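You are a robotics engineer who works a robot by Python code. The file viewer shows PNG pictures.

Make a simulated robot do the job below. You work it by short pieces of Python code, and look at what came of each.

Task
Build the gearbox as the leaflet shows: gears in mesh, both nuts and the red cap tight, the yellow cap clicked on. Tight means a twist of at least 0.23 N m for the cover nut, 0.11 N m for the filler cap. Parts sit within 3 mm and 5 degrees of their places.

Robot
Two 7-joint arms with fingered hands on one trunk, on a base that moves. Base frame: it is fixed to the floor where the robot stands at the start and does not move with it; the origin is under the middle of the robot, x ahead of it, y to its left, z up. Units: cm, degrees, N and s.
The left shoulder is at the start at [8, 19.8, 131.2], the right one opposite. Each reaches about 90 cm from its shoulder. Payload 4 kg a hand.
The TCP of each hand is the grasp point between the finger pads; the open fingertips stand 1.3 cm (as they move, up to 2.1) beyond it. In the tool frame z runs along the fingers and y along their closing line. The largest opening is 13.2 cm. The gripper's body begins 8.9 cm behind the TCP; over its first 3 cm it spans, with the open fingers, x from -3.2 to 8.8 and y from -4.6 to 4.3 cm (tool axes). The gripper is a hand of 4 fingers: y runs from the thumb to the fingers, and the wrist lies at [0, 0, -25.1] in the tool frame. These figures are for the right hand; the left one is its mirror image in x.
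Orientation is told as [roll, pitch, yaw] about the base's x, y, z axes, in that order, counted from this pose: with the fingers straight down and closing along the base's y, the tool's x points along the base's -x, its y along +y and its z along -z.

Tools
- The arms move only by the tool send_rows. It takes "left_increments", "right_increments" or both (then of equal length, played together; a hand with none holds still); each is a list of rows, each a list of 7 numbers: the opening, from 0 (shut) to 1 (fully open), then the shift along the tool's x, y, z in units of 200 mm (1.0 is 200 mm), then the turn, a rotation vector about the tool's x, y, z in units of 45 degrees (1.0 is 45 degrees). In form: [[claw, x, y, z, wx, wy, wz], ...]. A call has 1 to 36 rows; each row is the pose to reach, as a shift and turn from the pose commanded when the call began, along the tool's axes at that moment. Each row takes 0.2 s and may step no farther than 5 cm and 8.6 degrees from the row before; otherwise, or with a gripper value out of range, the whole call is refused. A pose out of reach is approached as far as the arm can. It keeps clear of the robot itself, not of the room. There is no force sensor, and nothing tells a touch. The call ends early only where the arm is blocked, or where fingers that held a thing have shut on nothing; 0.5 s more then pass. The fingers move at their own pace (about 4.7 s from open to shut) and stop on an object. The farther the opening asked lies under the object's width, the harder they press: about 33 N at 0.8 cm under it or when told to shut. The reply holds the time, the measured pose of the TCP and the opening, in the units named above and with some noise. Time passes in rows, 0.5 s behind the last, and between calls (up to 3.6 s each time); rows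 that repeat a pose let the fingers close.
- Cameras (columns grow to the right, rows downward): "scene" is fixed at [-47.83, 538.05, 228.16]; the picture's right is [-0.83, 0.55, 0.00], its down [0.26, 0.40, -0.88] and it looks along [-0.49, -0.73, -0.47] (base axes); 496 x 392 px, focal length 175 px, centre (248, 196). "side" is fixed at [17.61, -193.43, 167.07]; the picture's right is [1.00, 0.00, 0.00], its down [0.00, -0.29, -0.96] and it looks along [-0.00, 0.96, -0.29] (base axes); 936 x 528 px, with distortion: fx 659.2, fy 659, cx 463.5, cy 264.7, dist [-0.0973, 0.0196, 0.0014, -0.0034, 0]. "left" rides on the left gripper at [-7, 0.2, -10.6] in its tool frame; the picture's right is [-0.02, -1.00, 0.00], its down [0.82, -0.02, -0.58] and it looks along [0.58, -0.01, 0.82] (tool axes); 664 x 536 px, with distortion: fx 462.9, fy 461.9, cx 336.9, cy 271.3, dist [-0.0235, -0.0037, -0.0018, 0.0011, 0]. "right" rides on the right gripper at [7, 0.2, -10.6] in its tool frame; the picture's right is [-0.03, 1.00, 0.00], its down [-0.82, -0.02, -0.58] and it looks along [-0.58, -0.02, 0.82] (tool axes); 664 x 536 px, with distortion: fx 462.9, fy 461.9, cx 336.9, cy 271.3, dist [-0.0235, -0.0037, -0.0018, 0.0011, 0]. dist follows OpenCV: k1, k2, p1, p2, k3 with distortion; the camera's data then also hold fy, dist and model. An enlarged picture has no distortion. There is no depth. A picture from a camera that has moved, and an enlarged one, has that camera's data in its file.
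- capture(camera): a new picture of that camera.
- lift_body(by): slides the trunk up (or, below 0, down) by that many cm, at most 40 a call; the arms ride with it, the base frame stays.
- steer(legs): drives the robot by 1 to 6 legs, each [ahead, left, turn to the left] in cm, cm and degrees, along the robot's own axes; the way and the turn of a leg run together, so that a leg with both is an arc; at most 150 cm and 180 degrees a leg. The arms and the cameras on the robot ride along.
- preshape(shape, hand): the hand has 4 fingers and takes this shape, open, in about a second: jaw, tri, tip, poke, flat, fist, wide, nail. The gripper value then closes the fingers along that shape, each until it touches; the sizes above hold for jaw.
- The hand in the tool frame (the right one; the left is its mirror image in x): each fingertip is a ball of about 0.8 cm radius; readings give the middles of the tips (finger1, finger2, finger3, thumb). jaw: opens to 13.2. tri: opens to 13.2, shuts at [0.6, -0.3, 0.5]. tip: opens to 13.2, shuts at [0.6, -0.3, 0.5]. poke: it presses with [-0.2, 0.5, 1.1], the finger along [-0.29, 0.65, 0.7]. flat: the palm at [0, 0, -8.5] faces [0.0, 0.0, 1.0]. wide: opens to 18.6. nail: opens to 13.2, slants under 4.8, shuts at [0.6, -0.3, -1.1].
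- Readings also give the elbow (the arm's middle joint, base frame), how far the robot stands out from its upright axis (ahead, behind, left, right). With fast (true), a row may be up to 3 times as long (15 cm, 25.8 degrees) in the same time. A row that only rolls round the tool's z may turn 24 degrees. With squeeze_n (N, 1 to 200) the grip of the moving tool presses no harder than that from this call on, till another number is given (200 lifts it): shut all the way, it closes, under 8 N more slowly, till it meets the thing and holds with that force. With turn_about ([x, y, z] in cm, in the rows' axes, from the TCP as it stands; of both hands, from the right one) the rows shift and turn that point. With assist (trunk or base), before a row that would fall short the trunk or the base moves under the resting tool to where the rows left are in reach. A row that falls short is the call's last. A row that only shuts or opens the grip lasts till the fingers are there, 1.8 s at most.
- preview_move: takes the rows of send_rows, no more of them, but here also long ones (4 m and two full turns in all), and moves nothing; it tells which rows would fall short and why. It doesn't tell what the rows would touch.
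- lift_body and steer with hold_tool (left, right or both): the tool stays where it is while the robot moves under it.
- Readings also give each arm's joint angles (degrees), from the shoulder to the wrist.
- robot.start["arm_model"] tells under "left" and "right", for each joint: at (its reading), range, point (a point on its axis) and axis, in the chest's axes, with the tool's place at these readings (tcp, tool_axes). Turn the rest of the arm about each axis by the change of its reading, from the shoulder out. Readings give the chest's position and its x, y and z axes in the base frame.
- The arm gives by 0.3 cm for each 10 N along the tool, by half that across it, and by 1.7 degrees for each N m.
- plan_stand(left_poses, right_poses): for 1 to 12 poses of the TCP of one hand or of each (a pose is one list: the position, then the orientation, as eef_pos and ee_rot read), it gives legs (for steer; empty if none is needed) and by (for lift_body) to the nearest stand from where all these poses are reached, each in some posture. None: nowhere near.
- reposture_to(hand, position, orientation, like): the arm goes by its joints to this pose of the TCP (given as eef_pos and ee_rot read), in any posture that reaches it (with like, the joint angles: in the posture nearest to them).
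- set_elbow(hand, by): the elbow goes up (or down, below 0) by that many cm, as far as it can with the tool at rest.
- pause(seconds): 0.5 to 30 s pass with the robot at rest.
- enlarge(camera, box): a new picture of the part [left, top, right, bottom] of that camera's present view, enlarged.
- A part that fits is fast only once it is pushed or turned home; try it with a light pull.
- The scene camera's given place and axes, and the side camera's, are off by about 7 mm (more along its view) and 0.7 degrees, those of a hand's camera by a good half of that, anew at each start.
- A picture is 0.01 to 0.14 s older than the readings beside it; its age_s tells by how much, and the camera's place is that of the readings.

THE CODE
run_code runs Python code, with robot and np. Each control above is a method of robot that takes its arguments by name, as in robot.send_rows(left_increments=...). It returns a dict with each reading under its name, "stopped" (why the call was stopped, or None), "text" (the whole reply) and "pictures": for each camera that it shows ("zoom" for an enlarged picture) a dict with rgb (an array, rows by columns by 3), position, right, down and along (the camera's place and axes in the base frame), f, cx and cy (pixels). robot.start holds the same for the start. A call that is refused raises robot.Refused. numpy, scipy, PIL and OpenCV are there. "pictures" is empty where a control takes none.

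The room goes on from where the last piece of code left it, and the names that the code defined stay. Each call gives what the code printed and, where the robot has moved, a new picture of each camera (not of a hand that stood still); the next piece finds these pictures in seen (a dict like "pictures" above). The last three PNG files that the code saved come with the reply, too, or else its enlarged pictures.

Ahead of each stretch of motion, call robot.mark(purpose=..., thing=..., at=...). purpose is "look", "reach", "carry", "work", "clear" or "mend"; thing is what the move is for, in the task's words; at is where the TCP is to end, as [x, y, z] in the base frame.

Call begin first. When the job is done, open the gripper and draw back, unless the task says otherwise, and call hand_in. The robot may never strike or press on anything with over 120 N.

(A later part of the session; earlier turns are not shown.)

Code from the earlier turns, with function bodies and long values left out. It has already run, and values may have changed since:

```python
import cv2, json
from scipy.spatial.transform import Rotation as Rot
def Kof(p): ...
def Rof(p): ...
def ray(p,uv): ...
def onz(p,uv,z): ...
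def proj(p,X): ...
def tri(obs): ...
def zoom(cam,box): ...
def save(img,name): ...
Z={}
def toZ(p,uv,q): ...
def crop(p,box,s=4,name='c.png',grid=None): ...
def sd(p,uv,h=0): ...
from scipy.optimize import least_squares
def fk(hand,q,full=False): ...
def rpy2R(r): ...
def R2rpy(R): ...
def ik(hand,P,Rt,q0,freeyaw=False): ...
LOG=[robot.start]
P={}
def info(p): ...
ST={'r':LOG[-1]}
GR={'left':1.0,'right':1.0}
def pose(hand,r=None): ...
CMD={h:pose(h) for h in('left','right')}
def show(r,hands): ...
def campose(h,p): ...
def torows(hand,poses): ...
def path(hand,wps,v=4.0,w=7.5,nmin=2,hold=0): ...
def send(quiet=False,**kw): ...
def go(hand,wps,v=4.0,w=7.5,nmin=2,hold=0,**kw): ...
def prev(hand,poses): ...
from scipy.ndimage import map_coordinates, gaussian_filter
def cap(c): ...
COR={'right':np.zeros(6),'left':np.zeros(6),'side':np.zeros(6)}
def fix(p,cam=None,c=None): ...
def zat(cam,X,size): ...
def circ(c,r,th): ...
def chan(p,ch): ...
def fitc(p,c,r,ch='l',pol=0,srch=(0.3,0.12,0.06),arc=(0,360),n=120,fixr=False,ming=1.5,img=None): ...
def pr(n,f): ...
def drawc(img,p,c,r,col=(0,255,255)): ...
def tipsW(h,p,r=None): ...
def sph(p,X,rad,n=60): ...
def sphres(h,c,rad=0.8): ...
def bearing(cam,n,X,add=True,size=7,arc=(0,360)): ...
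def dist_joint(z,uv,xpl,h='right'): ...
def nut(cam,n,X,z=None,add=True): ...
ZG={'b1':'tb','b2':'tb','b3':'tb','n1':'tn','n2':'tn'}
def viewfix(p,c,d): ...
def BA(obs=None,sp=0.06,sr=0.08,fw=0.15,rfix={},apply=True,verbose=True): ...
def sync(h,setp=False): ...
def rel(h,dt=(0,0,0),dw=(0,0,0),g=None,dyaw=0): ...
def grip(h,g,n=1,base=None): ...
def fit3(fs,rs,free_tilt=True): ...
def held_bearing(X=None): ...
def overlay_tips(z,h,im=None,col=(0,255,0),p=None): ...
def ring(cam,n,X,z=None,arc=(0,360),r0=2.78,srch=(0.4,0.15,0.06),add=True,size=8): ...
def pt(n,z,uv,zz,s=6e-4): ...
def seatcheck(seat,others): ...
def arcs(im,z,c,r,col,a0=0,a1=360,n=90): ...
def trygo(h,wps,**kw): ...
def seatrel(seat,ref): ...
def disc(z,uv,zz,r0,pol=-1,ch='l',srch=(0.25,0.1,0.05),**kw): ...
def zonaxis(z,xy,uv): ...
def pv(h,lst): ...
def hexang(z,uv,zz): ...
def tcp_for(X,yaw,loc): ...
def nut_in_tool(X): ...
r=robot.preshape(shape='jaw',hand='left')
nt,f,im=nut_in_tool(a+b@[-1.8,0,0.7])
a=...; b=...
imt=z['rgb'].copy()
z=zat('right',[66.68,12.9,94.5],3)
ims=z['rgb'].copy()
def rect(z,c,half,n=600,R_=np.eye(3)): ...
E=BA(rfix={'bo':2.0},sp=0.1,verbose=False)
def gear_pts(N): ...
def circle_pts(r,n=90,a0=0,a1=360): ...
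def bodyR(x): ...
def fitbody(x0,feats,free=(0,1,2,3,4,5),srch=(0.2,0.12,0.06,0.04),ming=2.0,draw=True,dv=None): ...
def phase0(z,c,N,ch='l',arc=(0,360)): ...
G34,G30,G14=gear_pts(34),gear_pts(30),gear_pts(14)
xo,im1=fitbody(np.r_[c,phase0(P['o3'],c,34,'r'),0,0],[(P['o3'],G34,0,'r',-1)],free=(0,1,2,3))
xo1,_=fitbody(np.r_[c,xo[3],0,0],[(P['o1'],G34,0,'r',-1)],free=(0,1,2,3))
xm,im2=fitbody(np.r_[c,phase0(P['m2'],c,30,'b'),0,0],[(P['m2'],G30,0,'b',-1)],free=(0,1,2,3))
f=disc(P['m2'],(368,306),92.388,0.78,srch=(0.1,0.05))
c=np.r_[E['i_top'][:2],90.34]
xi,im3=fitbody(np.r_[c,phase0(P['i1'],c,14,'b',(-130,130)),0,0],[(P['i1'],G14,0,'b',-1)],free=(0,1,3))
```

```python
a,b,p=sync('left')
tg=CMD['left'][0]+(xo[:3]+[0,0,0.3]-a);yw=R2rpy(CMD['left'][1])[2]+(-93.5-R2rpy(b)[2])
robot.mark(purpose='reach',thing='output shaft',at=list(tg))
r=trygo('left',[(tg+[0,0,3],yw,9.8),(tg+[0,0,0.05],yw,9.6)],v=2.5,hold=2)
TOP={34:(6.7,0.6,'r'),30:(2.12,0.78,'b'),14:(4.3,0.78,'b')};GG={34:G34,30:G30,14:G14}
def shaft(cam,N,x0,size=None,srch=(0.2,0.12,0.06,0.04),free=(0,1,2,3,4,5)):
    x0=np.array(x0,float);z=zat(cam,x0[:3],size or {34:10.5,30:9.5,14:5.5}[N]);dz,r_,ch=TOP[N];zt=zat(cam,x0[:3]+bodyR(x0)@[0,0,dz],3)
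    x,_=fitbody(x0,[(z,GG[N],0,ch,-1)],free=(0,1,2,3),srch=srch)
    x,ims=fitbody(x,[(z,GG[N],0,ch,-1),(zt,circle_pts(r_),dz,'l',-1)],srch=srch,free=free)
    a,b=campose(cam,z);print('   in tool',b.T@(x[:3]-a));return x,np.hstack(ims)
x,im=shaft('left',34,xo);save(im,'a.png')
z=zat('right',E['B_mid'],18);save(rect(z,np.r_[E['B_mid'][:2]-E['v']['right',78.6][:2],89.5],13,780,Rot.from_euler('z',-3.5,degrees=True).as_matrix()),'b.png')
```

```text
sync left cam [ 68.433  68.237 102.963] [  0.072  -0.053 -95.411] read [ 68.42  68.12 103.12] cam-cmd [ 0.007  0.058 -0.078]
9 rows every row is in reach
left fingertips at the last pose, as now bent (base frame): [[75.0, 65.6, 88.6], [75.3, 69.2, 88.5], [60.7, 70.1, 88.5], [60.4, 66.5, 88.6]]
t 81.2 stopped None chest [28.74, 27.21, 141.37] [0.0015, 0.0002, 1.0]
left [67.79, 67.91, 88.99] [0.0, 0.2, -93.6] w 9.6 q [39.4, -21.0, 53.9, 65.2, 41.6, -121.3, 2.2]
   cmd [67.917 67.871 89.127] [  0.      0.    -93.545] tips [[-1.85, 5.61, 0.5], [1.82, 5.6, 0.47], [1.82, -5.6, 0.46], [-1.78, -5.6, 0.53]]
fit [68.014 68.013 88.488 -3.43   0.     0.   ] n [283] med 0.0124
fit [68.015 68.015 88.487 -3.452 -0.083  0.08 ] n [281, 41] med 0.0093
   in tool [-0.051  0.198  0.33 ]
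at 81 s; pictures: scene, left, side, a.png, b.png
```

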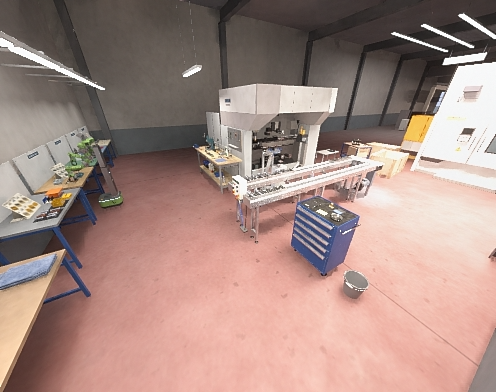

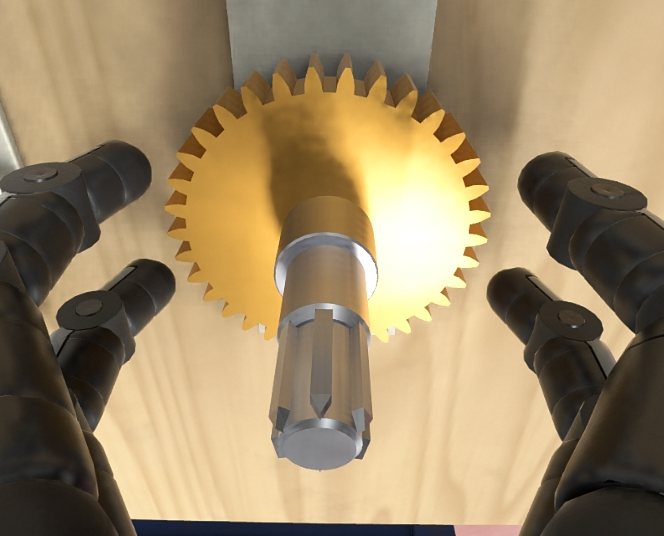

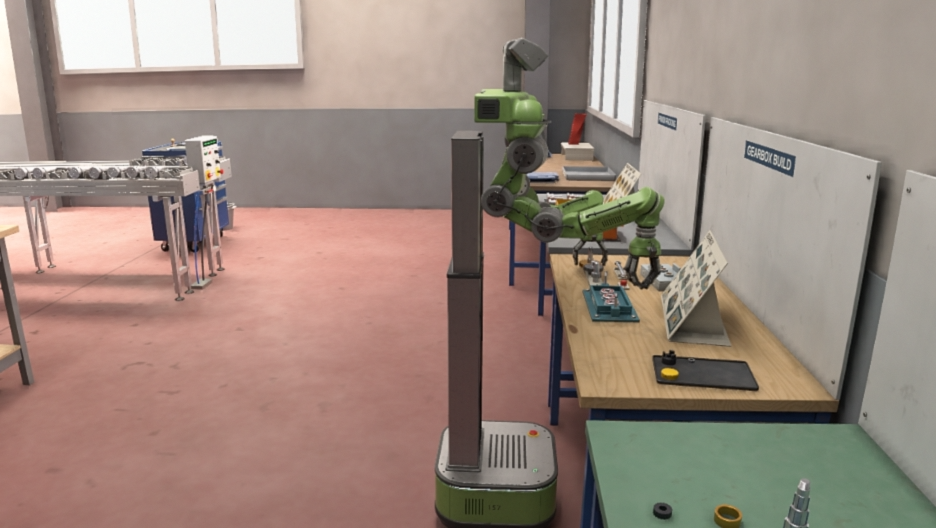

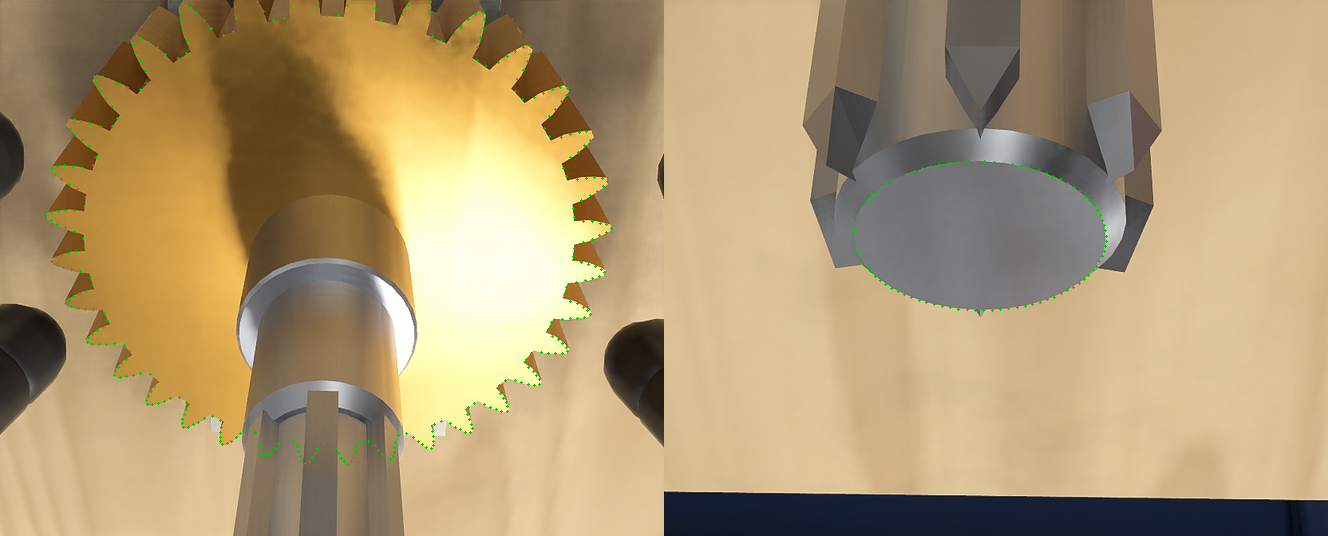

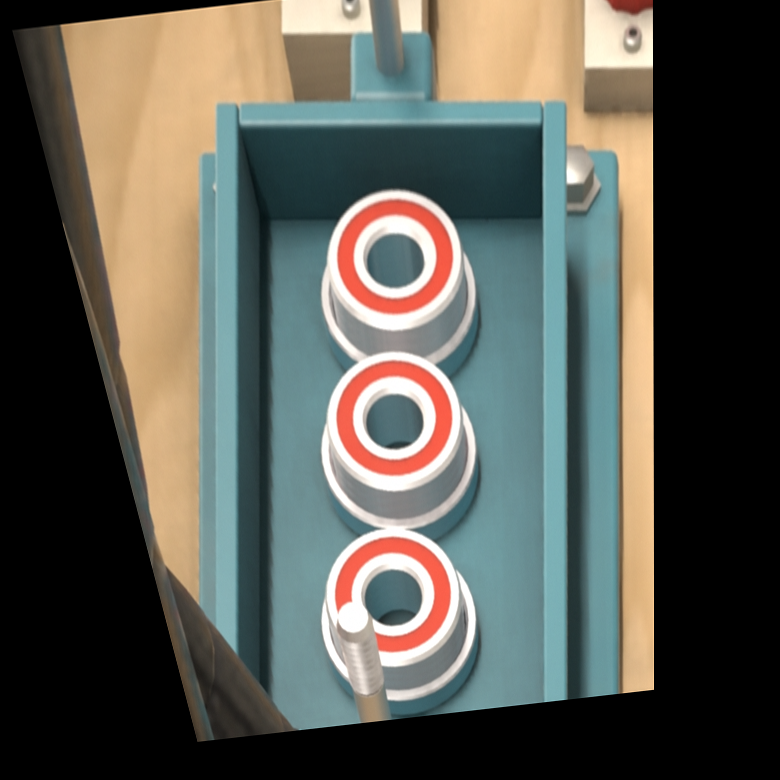

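```python
TOP={34:(6.7,0.6,'r'),30:(2.12,0.78,'b'),14:(4.3,0.78,'b')}
def shaft(cam,N,x0,size=None,srch=(0.2,0.12,0.06,0.04),free=(0,1,2,3,4,5),ts=(0.1,0.06,0.03)):
    x0=np.array(x0,float);z=zat(cam,x0[:3],size or {34:11.5,30:10,14:5.5}[N]);dz,r_,ch=TOP[N]
    x,_=fitbody(x0,[(z,GG[N],0,ch,-1)],free=free if N>14 else (0,1,2,3),srch=srch);zt=zat(cam,x[:3]+bodyR(x)@[0,0,dz],3)
    x,ims=fitbody(x,[(z,GG[N],0,ch,-1),(zt,circle_pts(r_),dz,'b',0)],srch=ts,free=free)
    a,b=campose(cam,z);print('   in tool',b.T@(x[:3]-a));return x,np.hstack(ims)
pp=path('left',[rel('left',(-0.05,0.17,0.1),g=9.0)],nmin=3)
r=send(left=pp+grip('left',6.0,2,pp[-1]),squeeze_n=25)
x,im=shaft('left',34,x);a0,b0,_=sync('left')
robot.mark(purpose='carry',thing='output shaft',at=[67.1,19.95,91])
r=go('left',[rel('left',dw=(0,0,3))],v=0.9)
a,b,p=sync('left');x[:3]+=a-a0;x,im2=shaft('left',34,x);save(np.vstack([im,im2]),'a.png')
```

```text
t 82.9 stopped None chest [28.75, 27.14, 141.38] [0.0016, -0.0003, 1.0]
left [68.08, 67.62, 88.95] [0.1, 0.0, -93.7] w 7.27 q [39.0, -21.0, 53.9, 65.1, 41.6, -121.2, 2.6]
   cmd [68.084 67.81  89.027] [  0.      0.    -93.545] tips [[-1.77, 4.29, 0.55], [1.81, 4.59, 0.53], [1.81, -4.73, 0.56], [-1.89, -4.28, 0.52]]
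fit [67.984 68.102 88.686 -3.062 -0.317  0.379] n [271] med 0.0106
fit [67.977 68.107 88.68  -3.223 -0.179  0.073] n [256, 87] med 0.0068
   in tool [ 0.314 -0.     0.328]
sync left cam [67.956 67.794 89.008] [  0.175  -0.014 -93.717] read [68.08 67.62 88.95] cam-cmd [-0.127 -0.017 -0.019]
time_s: 83.9
left_eef_pos: [67.95, 67.8, 91.33]
left_ee_rot: [0.1, 0.1, -93.6]
left_width: 7.51
left_shape: jaw
left_fingertips: [[-1.89, 3.39, 0.55], [1.81, 3.29, 0.42], [1.77, -3.37, 0.5], [-1.92, -3.49, 0.5]]
left_joint angles: [39.1, -22.5, 58.0, 65.6, 44.3, -125.9, 5.3]
left_elbow: [42.73, 49.76, 114.12]
right_eef_pos: [70.78, -2.57, 102.98]
right_ee_rot: [0.0, 0.1, 94.5]
right_width: 0.5
right_shape: jaw
right_fingertips: [[1.81, 0.58, 0.45], [-1.82, 1.53, 0.43], [-1.79, -1.4, 0.48], [1.76, -0.68, 0.41]]
right_joint angles: [11.7, -30.1, 83.2, 60.0, 119.2, 148.7, -80.6]
right_elbow: [42.24, 5.21, 119.6]
left joints allow a turn about the tool's z of: [190.0, -170.0]
trunk travel left (down, up): [-82.2, 1.8]
robot x, y, heading: [28.54, 27.1, -3.6]
stands out: [49.8, 27.5, 48.7, 36.6]
chest position: [28.76, 27.18, 141.42]
chest axes: [[0.9979, -0.0643, -0.0019], [0.0643, 0.9979, -0.0007], [0.0019, 0.0006, 1.0]]
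stopped in row 4 (left hand): the held thing left the tool; the commanded pose is now the measured one
t 83.9 stopped stopped in row 4 (left hand): the held thing left the tool; the commanded pose is now the measured one chest [28.76, 27.18, 141.42] [0.0019, 0.0006, 1.0]
left [67.95, 67.8, 91.33] [0.1, 0.1, -93.6] w 7.51 q [39.1, -22.5, 58.0, 65.6, 44.3, -125.9, 5.3]
   cmd [68.084 67.81  92.027] [  0.      0.    -93.545] tips [[-1.89, 3.39, 0.55], [1.81, 3.29, 0.42], [1.77, -3.37, 0.5], [-1.92, -3.49, 0.5]]
sync left cam [67.955 68.072 91.253] [  0.068   0.023 -93.701] read [67.95 67.8  91.33] cam-cmd [-0.128  0.261 -0.775]
fit [68.087 68.403 90.892 -3.907  0.212 -0.776] n [41] med 0.0113
fit [68.093 68.394 90.917 -3.945  0.057 -0.642] n [35, 0] med 0.0093
   in tool [0.342 0.119 0.335]
at 84 s; pictures: scene, left, side, a.png
```

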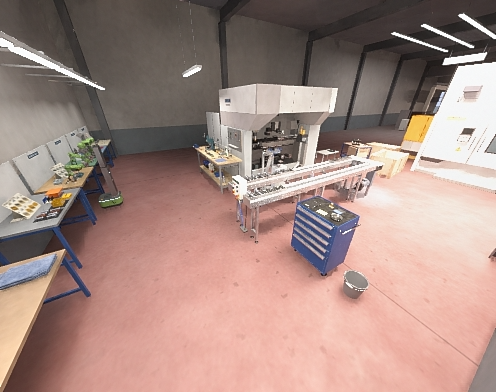

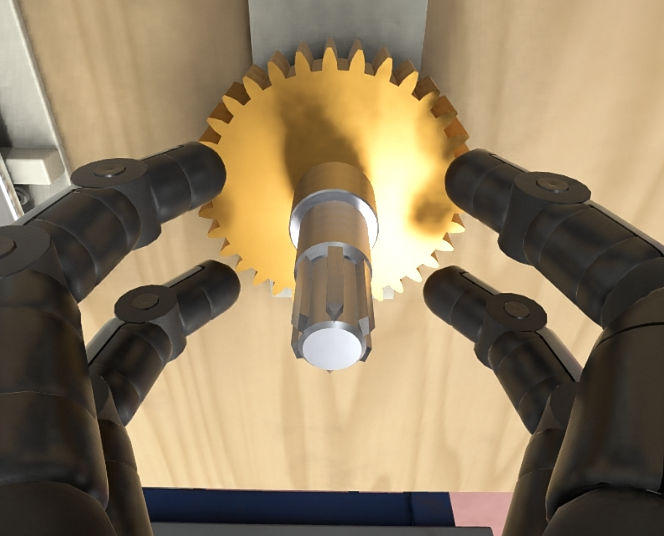

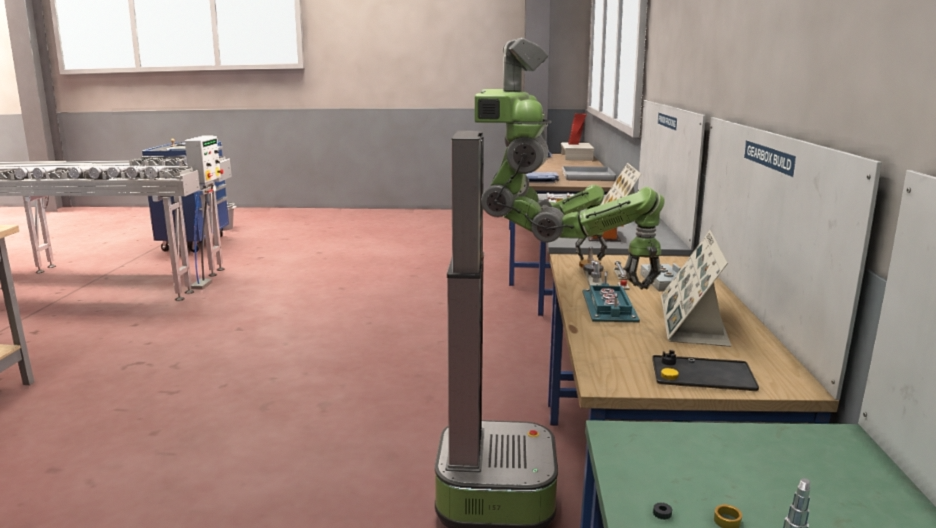

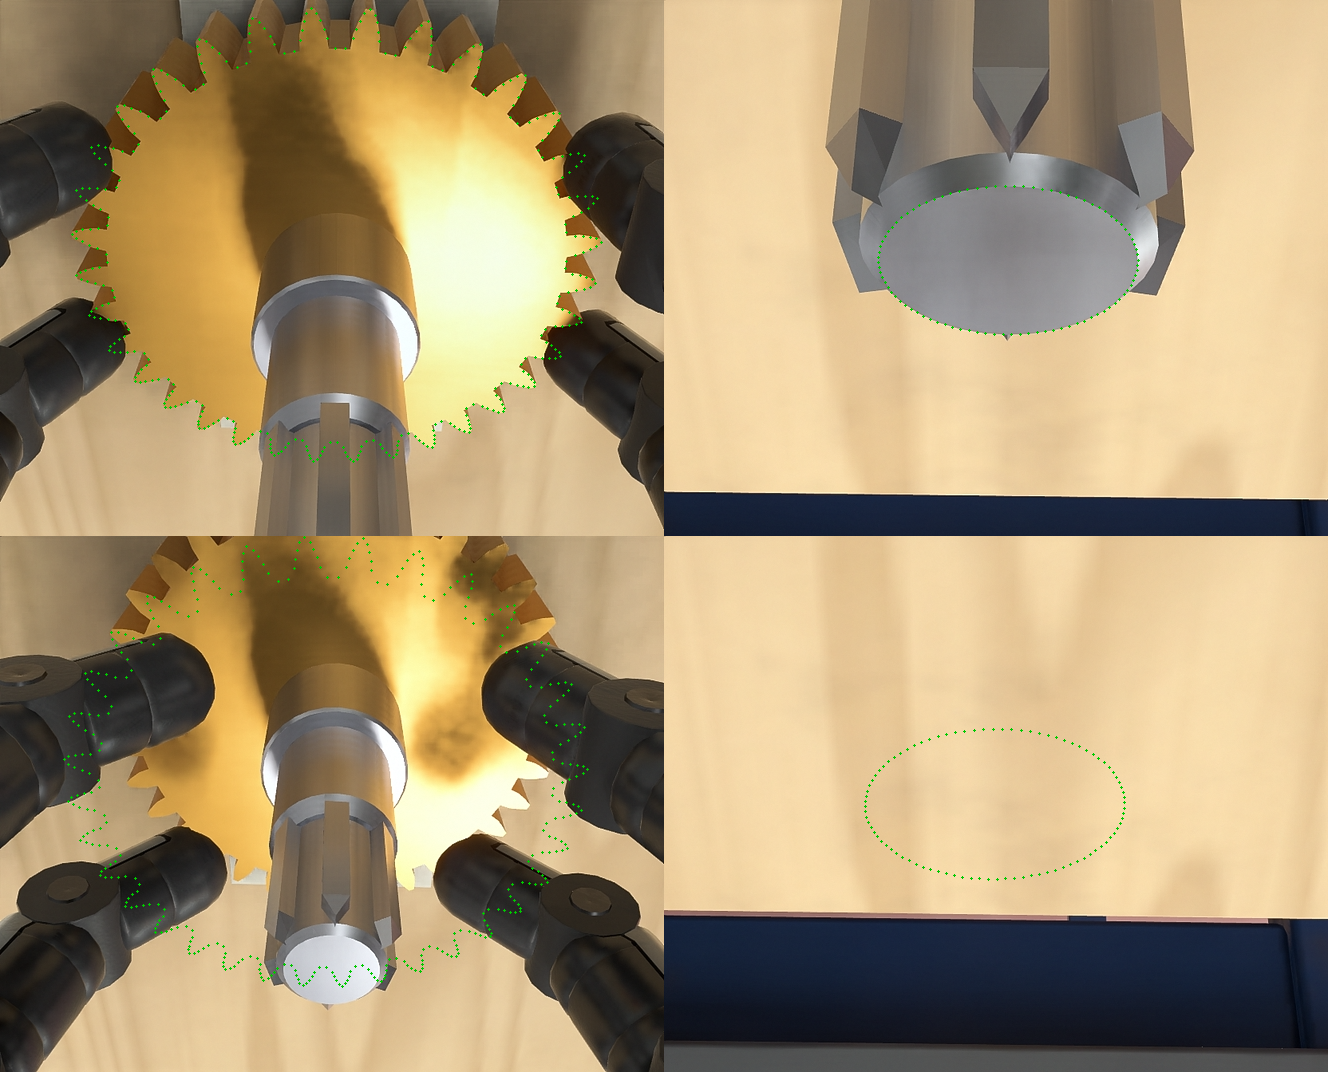

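```python
def resync(h):
    a,b,p=sync(h);m,_=pose(h);e=(R2rpy(b)+np.array(ST['r'][h+'_ee_rot']))/2;CMD[h]=((a+m)/2,rpy2R(e));print('cmd now',CMD[h][0],e)
resync('left')
z=zat('left',xo[:3],12);c=np.array([68.0,68.15,88.55]);ph=phase0(z,c,34,'r',(200,340));print(ph)
x,im=shaft('left',34,np.r_[c,ph,0,0]);save(im,'a.png')
a,b,p=sync('right');nt,f,im=nut_in_tool(a+b@[-1.8,0,0.7]);print(fit3([f],[0.53]));save(im,'b.png')
```

```text
sync left cam [67.903 68.033 91.303] [  0.073   0.03  -93.677] read [67.95 67.8  91.33] cam-cmd [-0.18   0.223 -0.724]
cmd now [67.927 67.917 91.317] [  0.086   0.065 -93.639]
3.7862460634473623
fit [67.948 67.983 88.658  4.588  0.089  0.337] n [244] med 0.0104
fit [67.944 67.987 88.66   4.467 -0.127  0.154] n [236, 89] med 0.0050
   in tool [-0.045  0.04   2.643]
sync right cam [ 70.715  -2.755 103.039] [ 0.115 -0.077 94.685] read [ 70.78  -2.57 102.98] cam-cmd [-0.139  0.017 -0.192]
nut [ 70.514  -0.952 102.341] r 0.529 rms 0.0017 n 60
nut in tool [-1.826  0.051  0.719]
(array([-1.829,  0.051,  0.723]), array([-0.022, -0.209]), np.float64(0.001659908125087405))
at 84 s; pictures: a.png, b.png
```

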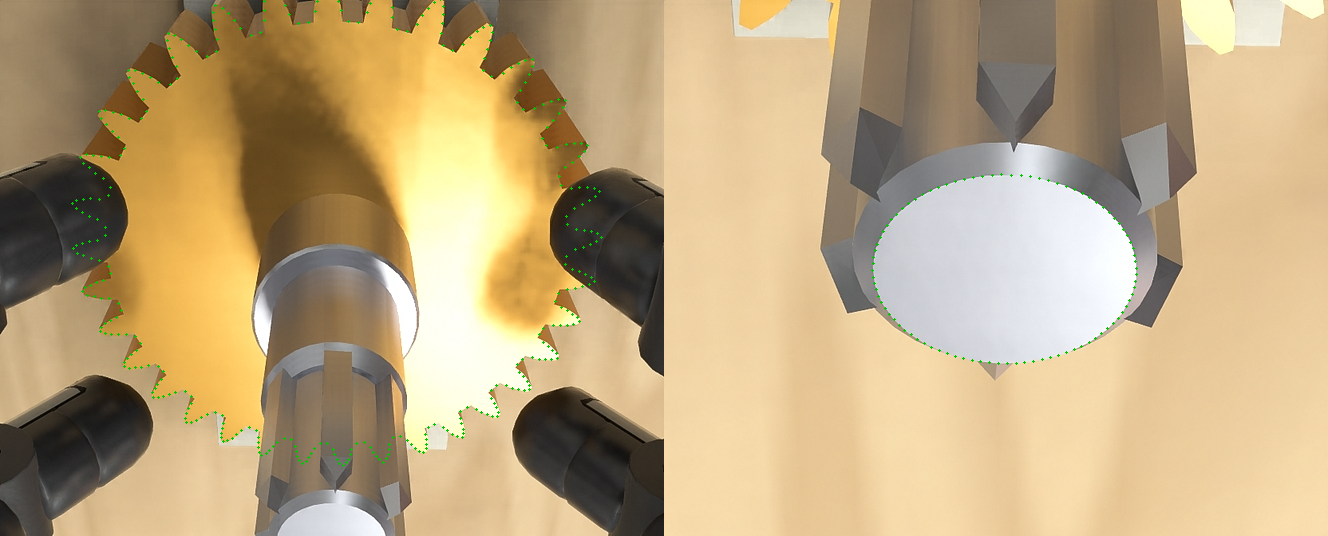

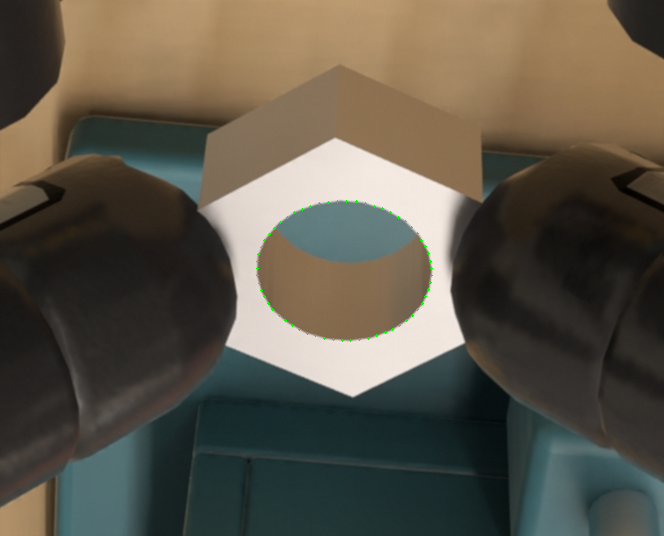

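```python
robot.mark(purpose='mend',thing='output shaft',at=[67.95,68,88.4])
w1=rel('left',(-0.04,0.04,0.6),g=9.7,dyaw=2.85);w2=rel('left',(-0.04,0.04,2.88),g=9.7,dyaw=2.85)
p1=path('left',[w1],nmin=7);p1=[(a_,b_,9.7/13.2) for a_,b_,_ in p1]
p2=[(w1[0]+(w2[0]-w1[0])*s,p1[-1][1],9.7/13.2) for s in(0.15,0.5,0.85,1,1)]
r=send(left=p1+p2)
x,im=shaft('left',34,x);save(im,'a.png')
```

```text
t 86.9 stopped None chest [28.75, 27.23, 141.36] [0.0014, 0.0002, 1.0]
left [68.17, 67.76, 88.54] [-0.2, 0.0, -90.8] w 9.49 q [38.8, -20.7, 54.0, 63.9, 40.9, -120.2, 5.0]
   cmd [67.968 67.877 88.437] [  0.086   0.065 -90.789] tips [[-1.84, 5.71, 0.56], [1.8, 5.57, 0.51], [1.81, -5.54, 0.5], [-1.82, -5.58, 0.43]]
fit [67.983 67.917 88.575  4.772 -0.536  0.579] n [312] med 0.0106
fit [67.975 67.915 88.575  4.62  -0.2    0.146] n [292, 86] med 0.0084
   in tool [ 0.065 -0.034 -0.143]
at 87 s; pictures: scene, left, side, a.png
```

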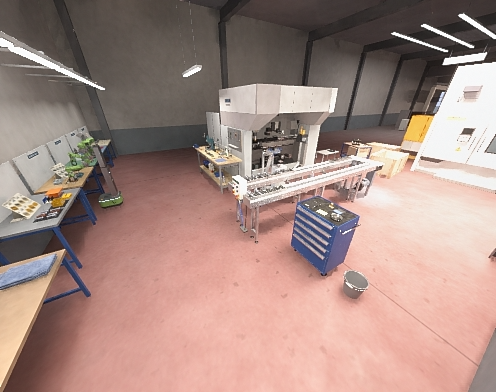

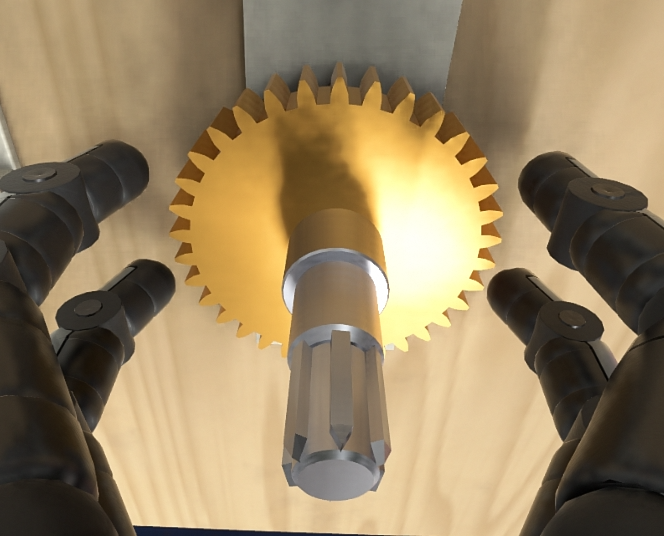

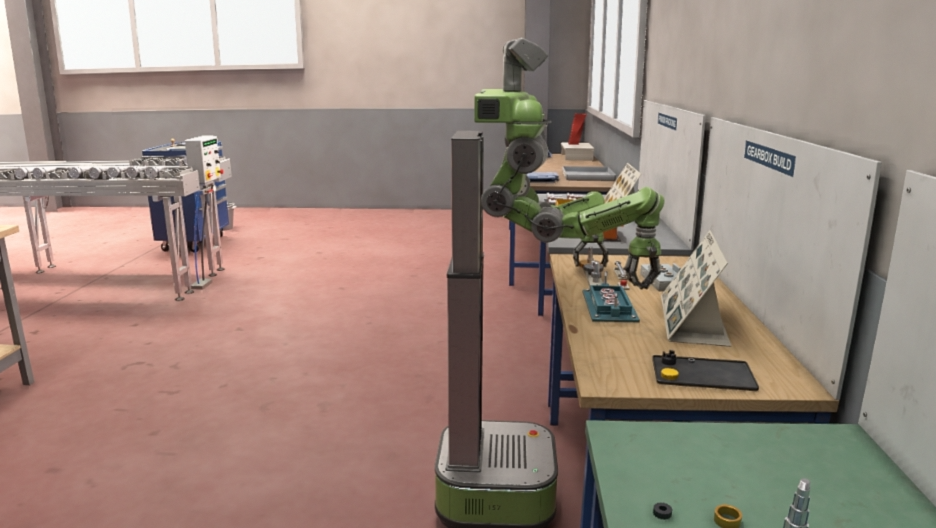

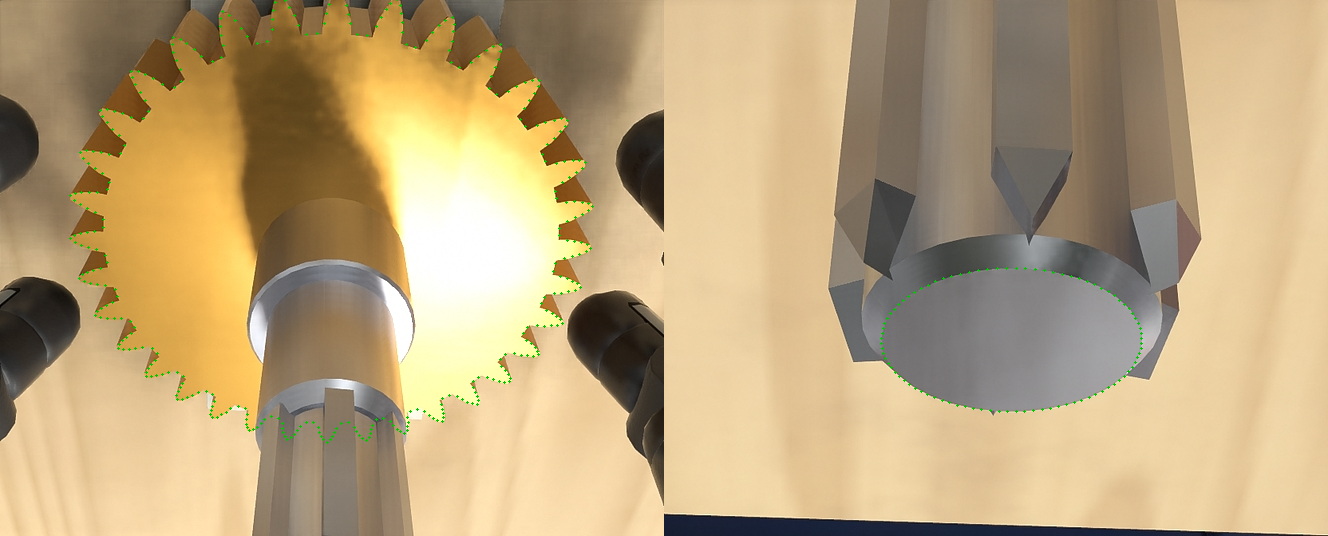

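```python
pp=path('left',[rel('left',(0.05,-0.02,0.12),g=9.0)],nmin=3)
r=send(left=pp+grip('left',6.0,2,pp[-1]),squeeze_n=33)
x,im=shaft('left',34,x);a0,b0,_=sync('left');save(im,'a.png');print(r['right_fingertips'])
```

```text
t 88.8 stopped None chest [28.83, 27.26, 141.29] [0.002, 0.0004, 1.0]
left [67.99, 67.82, 88.33] [-0.3, 0.0, -90.8] w 7.35 q [39.0, -20.7, 53.8, 63.8, 40.7, -119.8, 4.7]
   cmd [67.949 67.927 88.317] [  0.086   0.065 -90.789] tips [[-1.74, 4.41, 0.52], [1.8, 4.35, 0.45], [1.81, -4.61, 0.54], [-1.76, -4.54, 0.51]]
fit [67.93  67.877 88.654  4.541 -0.239  0.325] n [290] med 0.0117
fit [67.93  67.884 88.641  4.519 -0.169  0.238] n [285, 85] med 0.0093
   in tool [-0.009 -0.023 -0.314]
sync left cam [67.952 67.892 88.328] [ -0.185  -0.108 -90.71 ] read [67.99 67.82 88.33] cam-cmd [ 0.003 -0.035  0.011]
[[1.81, 0.58, 0.45], [-1.82, 1.53, 0.43], [-1.79, -1.4, 0.48], [1.76, -0.68, 0.41]]
at 89 s; pictures: scene, left, side, a.png
```

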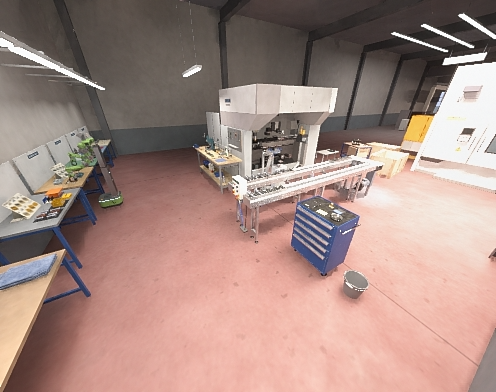

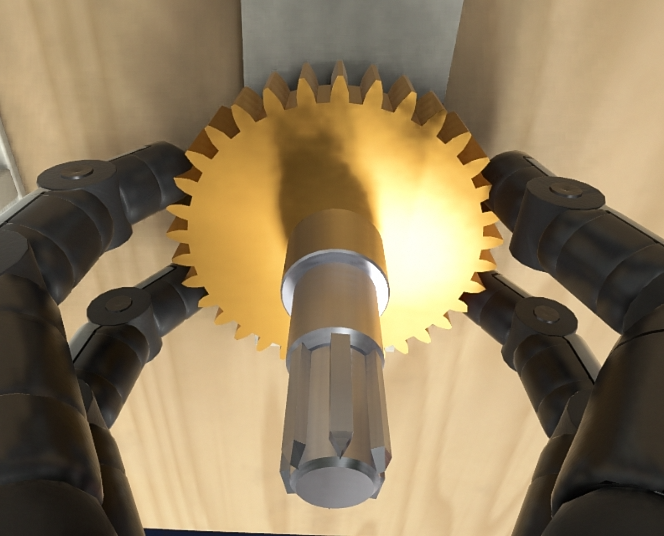

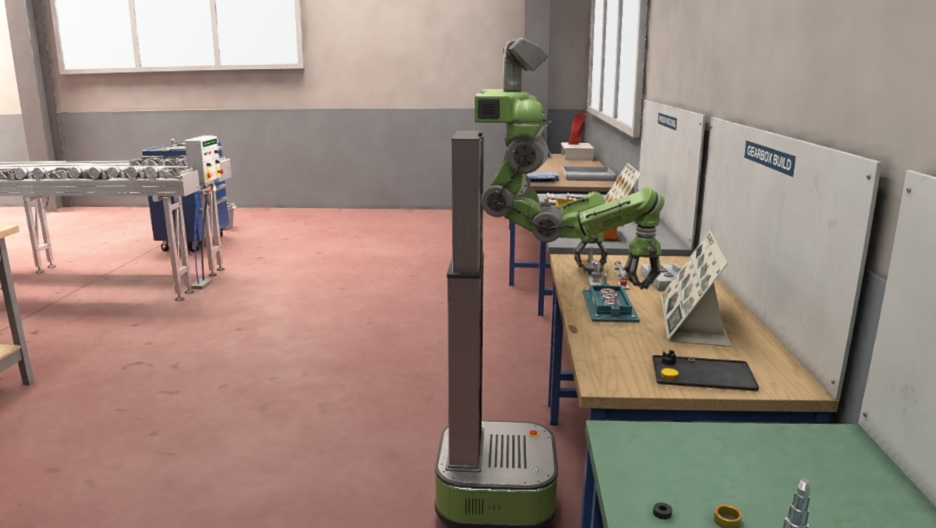

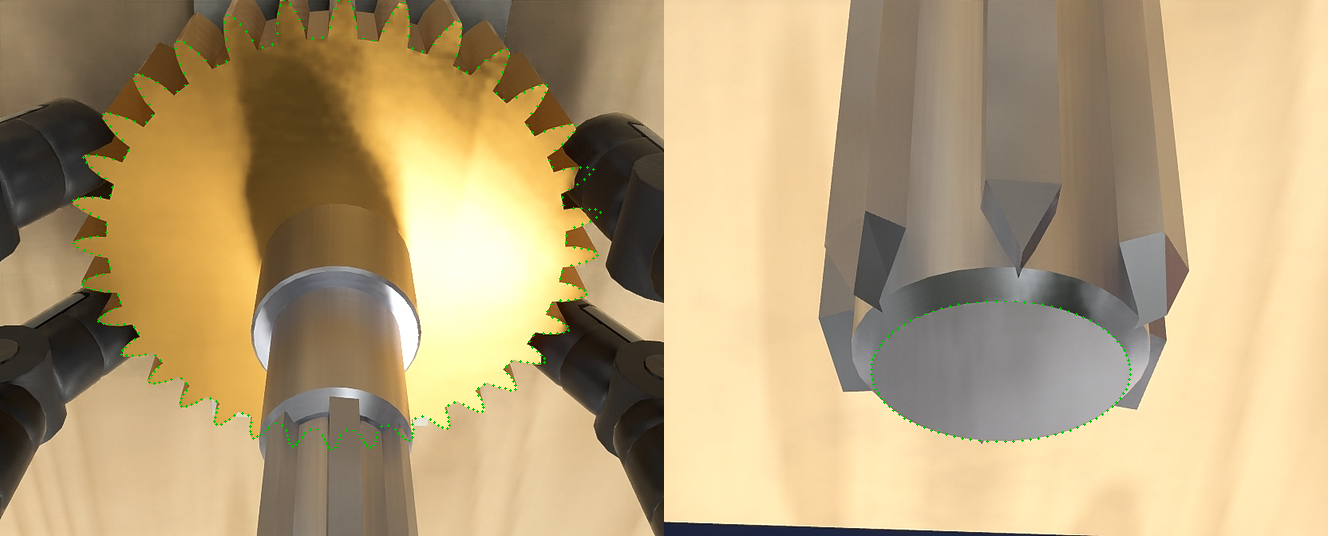

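```python
robot.mark(purpose='carry',thing='output shaft',at=[67.1,19.95,90.6])
r=go('left',[rel('left',dw=(0,0,2.6))],v=0.6)
a,b,p=sync('left');x[:3]+=a-a0;x,im2=shaft('left',34,x,srch=(0.25,0.2,0.12,0.06));save(im2,'a.png')
z=zoom('scene',[62,172,82,188]);save(z['rgb'],'c.png')
```

```text
t 90.3 stopped None chest [28.81, 27.4, 141.31] [0.0025, 0.0011, 1.0]
left [67.89, 67.75, 90.95] [-0.3, 0.0, -90.8] w 7.35 q [39.1, -22.7, 58.5, 64.5, 43.9, -125.2, 7.7]
   cmd [67.949 67.927 90.917] [  0.086   0.065 -90.789] tips [[-1.74, 4.41, 0.52], [1.8, 4.35, 0.45], [1.81, -4.61, 0.54], [-1.76, -4.54, 0.51]]
sync left cam [67.899 67.968 90.908] [ -0.205  -0.025 -90.796] read [67.89 67.75 90.95] cam-cmd [-0.05   0.041 -0.009]
fit [67.879 67.965 91.181  4.492 -0.276  0.594] n [286] med 0.0135
fit [67.875 67.965 91.183  4.405 -0.085  0.237] n [253, 86] med 0.0099
   in tool [-0.004 -0.025 -0.275]
at 90 s; pictures: scene, left, side, a.png, c.png
```

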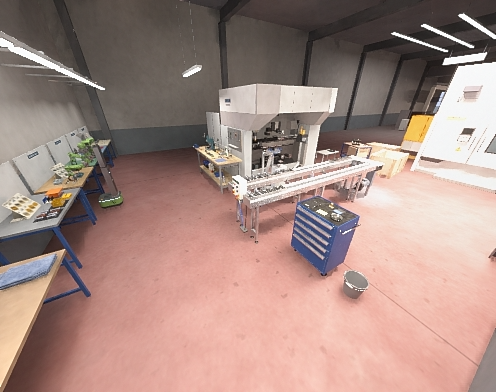

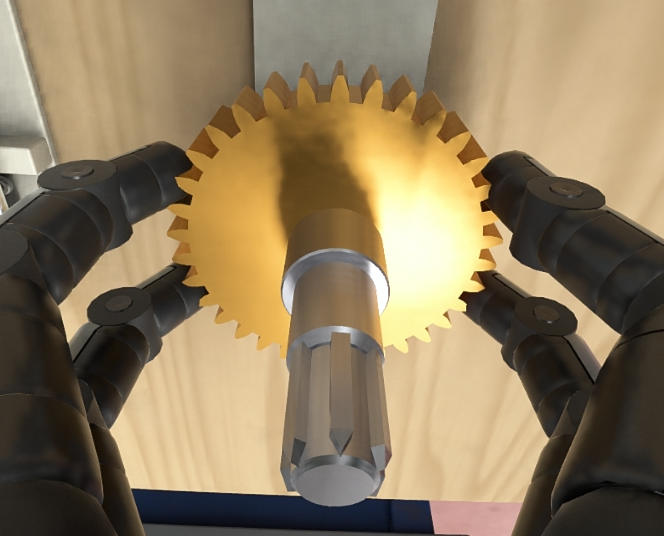

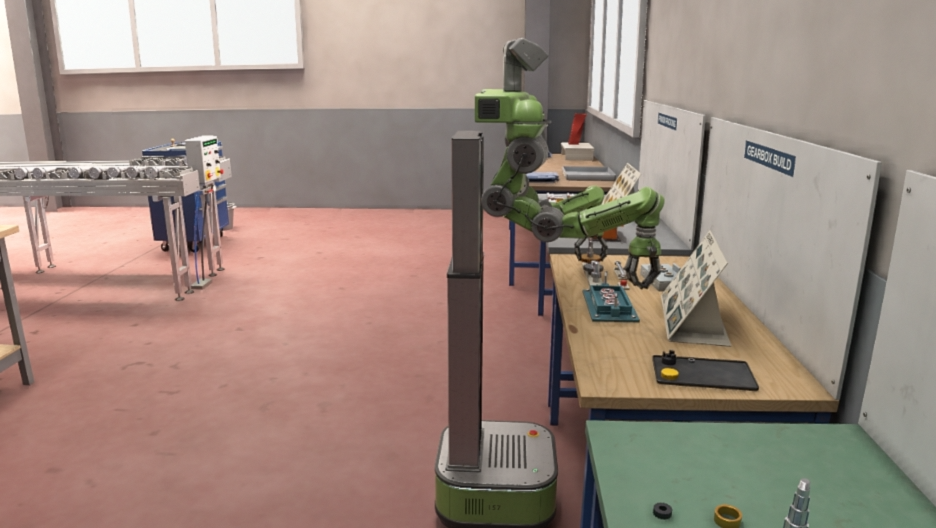

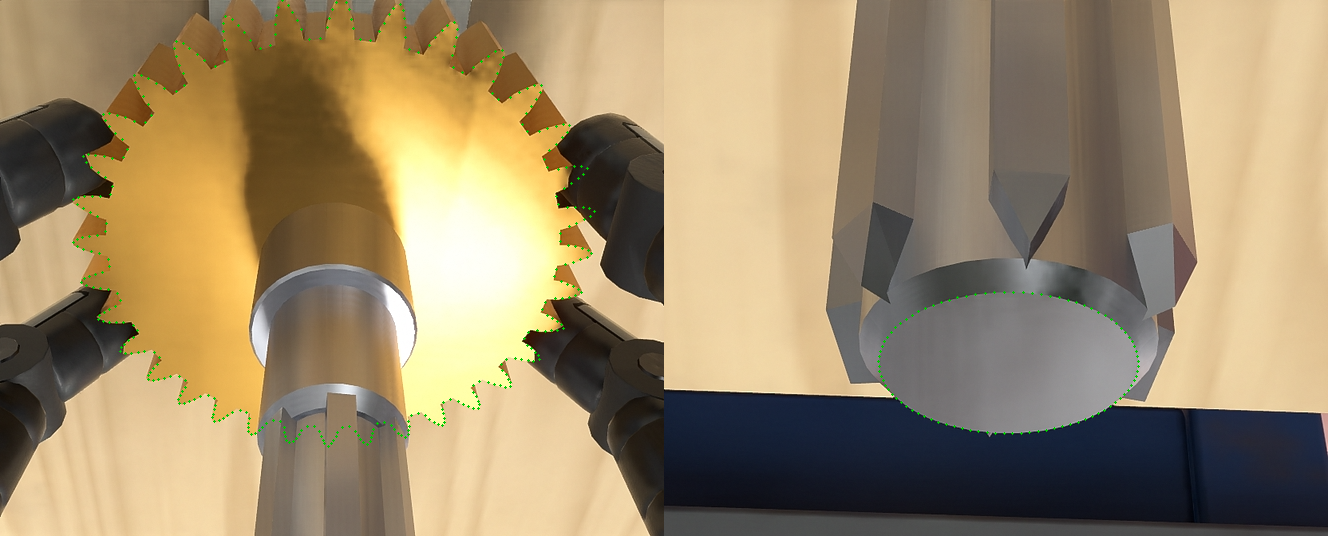

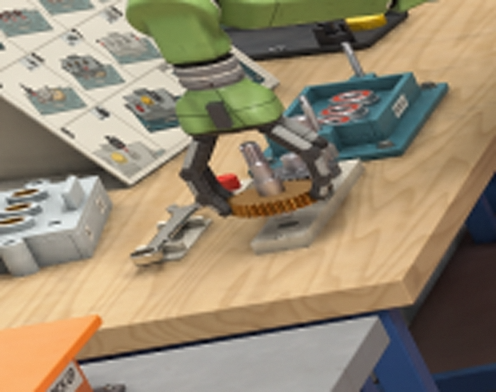

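```python
def intool(h,x):
    a,b=campose(h,cap(h));return b.T@(x[:3]-a),b.T@bodyR(x)
def fromtool(h,it):
    a,b=campose(h,cap(h));Rb=b@it[1];n=Rb[:,2];ax=np.cross([0,0,1],n);t=np.degrees(ax*np.arcsin(np.linalg.norm(ax))/max(np.linalg.norm(ax),1e-9))
    Rz=Rot.from_rotvec(t,degrees=True).as_matrix().T@Rb;return np.r_[a+b@it[0],np.degrees(np.arctan2(Rz[1,0],Rz[0,0])),t[0],t[1]]
IT=intool('left',x);Bo=E['B_out']
r=trygo('left',[([68.3,67.3,97],[0.1,0,-90.5],None),([71,52,100],[0.1,-0.1,-90],None),([69.5,34,100],[0.1,-0.1,-89],None),([Bo[0],Bo[1]+0.8,96.5],[0.1,-0.15,-88.5],None),([Bo[0],Bo[1],93.0],[0.1,-0.15,-88.5],None)],v=3.3,hold=3)
a,b,p=sync('left');x,im=shaft('left',34,fromtool('left',IT));save(im,'a.png')
zr=zat('right',Bo+[0,0,3],17);zs=zat('side',Bo+[0,0,3],9);save(np.hstack([zr['rgb'][:526],zs['rgb'][:526]]),'b.png')
```

```text
24 rows every row is in reach
left fingertips at the last pose, as now bent (base frame): [[71.6, 18.2, 92.5], [71.5, 21.8, 92.5], [62.5, 21.5, 92.4], [62.6, 17.9, 92.4]]
time_s: 92.8
left_eef_pos: [70.98, 49.81, 99.72]
left_ee_rot: [-0.3, -0.2, -89.8]
left_width: 7.35
left_shape: jaw
left_fingertips: [[-1.74, 4.41, 0.52], [1.8, 4.35, 0.45], [1.81, -4.61, 0.54], [-1.76, -4.54, 0.51]]
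left_joint angles: [9.6, -41.1, 84.6, 64.9, 53.5, -139.2, 47.7]
left_elbow: [40.91, 46.56, 118.67]
right_eef_pos: [70.71, -2.76, 102.93]
right_ee_rot: [0.0, 0.1, 94.5]
right_width: 0.5
right_shape: jaw
right_fingertips: [[1.81, 0.58, 0.45], [-1.82, 1.53, 0.43], [-1.79, -1.4, 0.48], [1.76, -0.68, 0.41]]
right_joint angles: [11.7, -30.4, 83.7, 60.0, 119.0, 148.9, -80.9]
right_elbow: [42.04, 4.99, 119.44]
left joints allow a turn about the tool's z of: [240.0, 0.0]
trunk travel left (down, up): [-82.1, 1.9]
robot x, y, heading: [28.54, 27.09, -3.6]
stands out: [49.7, 27.5, 31.5, 36.6]
chest position: [28.83, 27.24, 141.06]
chest axes: [[0.9979, -0.0644, -0.0023], [0.0644, 0.9979, -0.0008], [0.0023, 0.0007, 1.0]]
stopped in row 11 (right hand): the arm was blocked; the commanded pose is now the measured one
t 92.8 stopped stopped in row 11 (right hand): the arm was blocked; the commanded pose is now the measured one chest [28.83, 27.24, 141.06] [0.0023, 0.0007, 1.0]
left [70.98, 49.81, 99.72] [-0.3, -0.2, -89.8] w 7.35 q [9.6, -41.1, 84.6, 64.9, 53.5, -139.2, 47.7]
   cmd [67.097 19.95  93.   ] [  0.1   -0.15 -88.5 ] tips [[-1.74, 4.41, 0.52], [1.8, 4.35, 0.45], [1.81, -4.61, 0.54], [-1.76, -4.54, 0.51]]
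sync left cam [71.035 49.986 99.692] [ -0.147  -0.232 -89.77 ] read [70.98 49.81 99.72] cam-cmd [ 3.938 30.036  6.692]
fit [71.011 49.987 99.955  5.44  -0.139  0.123] n [270] med 0.0127
fit [71.011 49.989 99.96   5.357 -0.337  0.183] n [259, 83] med 0.0083
   in tool [ 0.002 -0.025 -0.268]
at 93 s; pictures: scene, left, side, a.png, b.png
```

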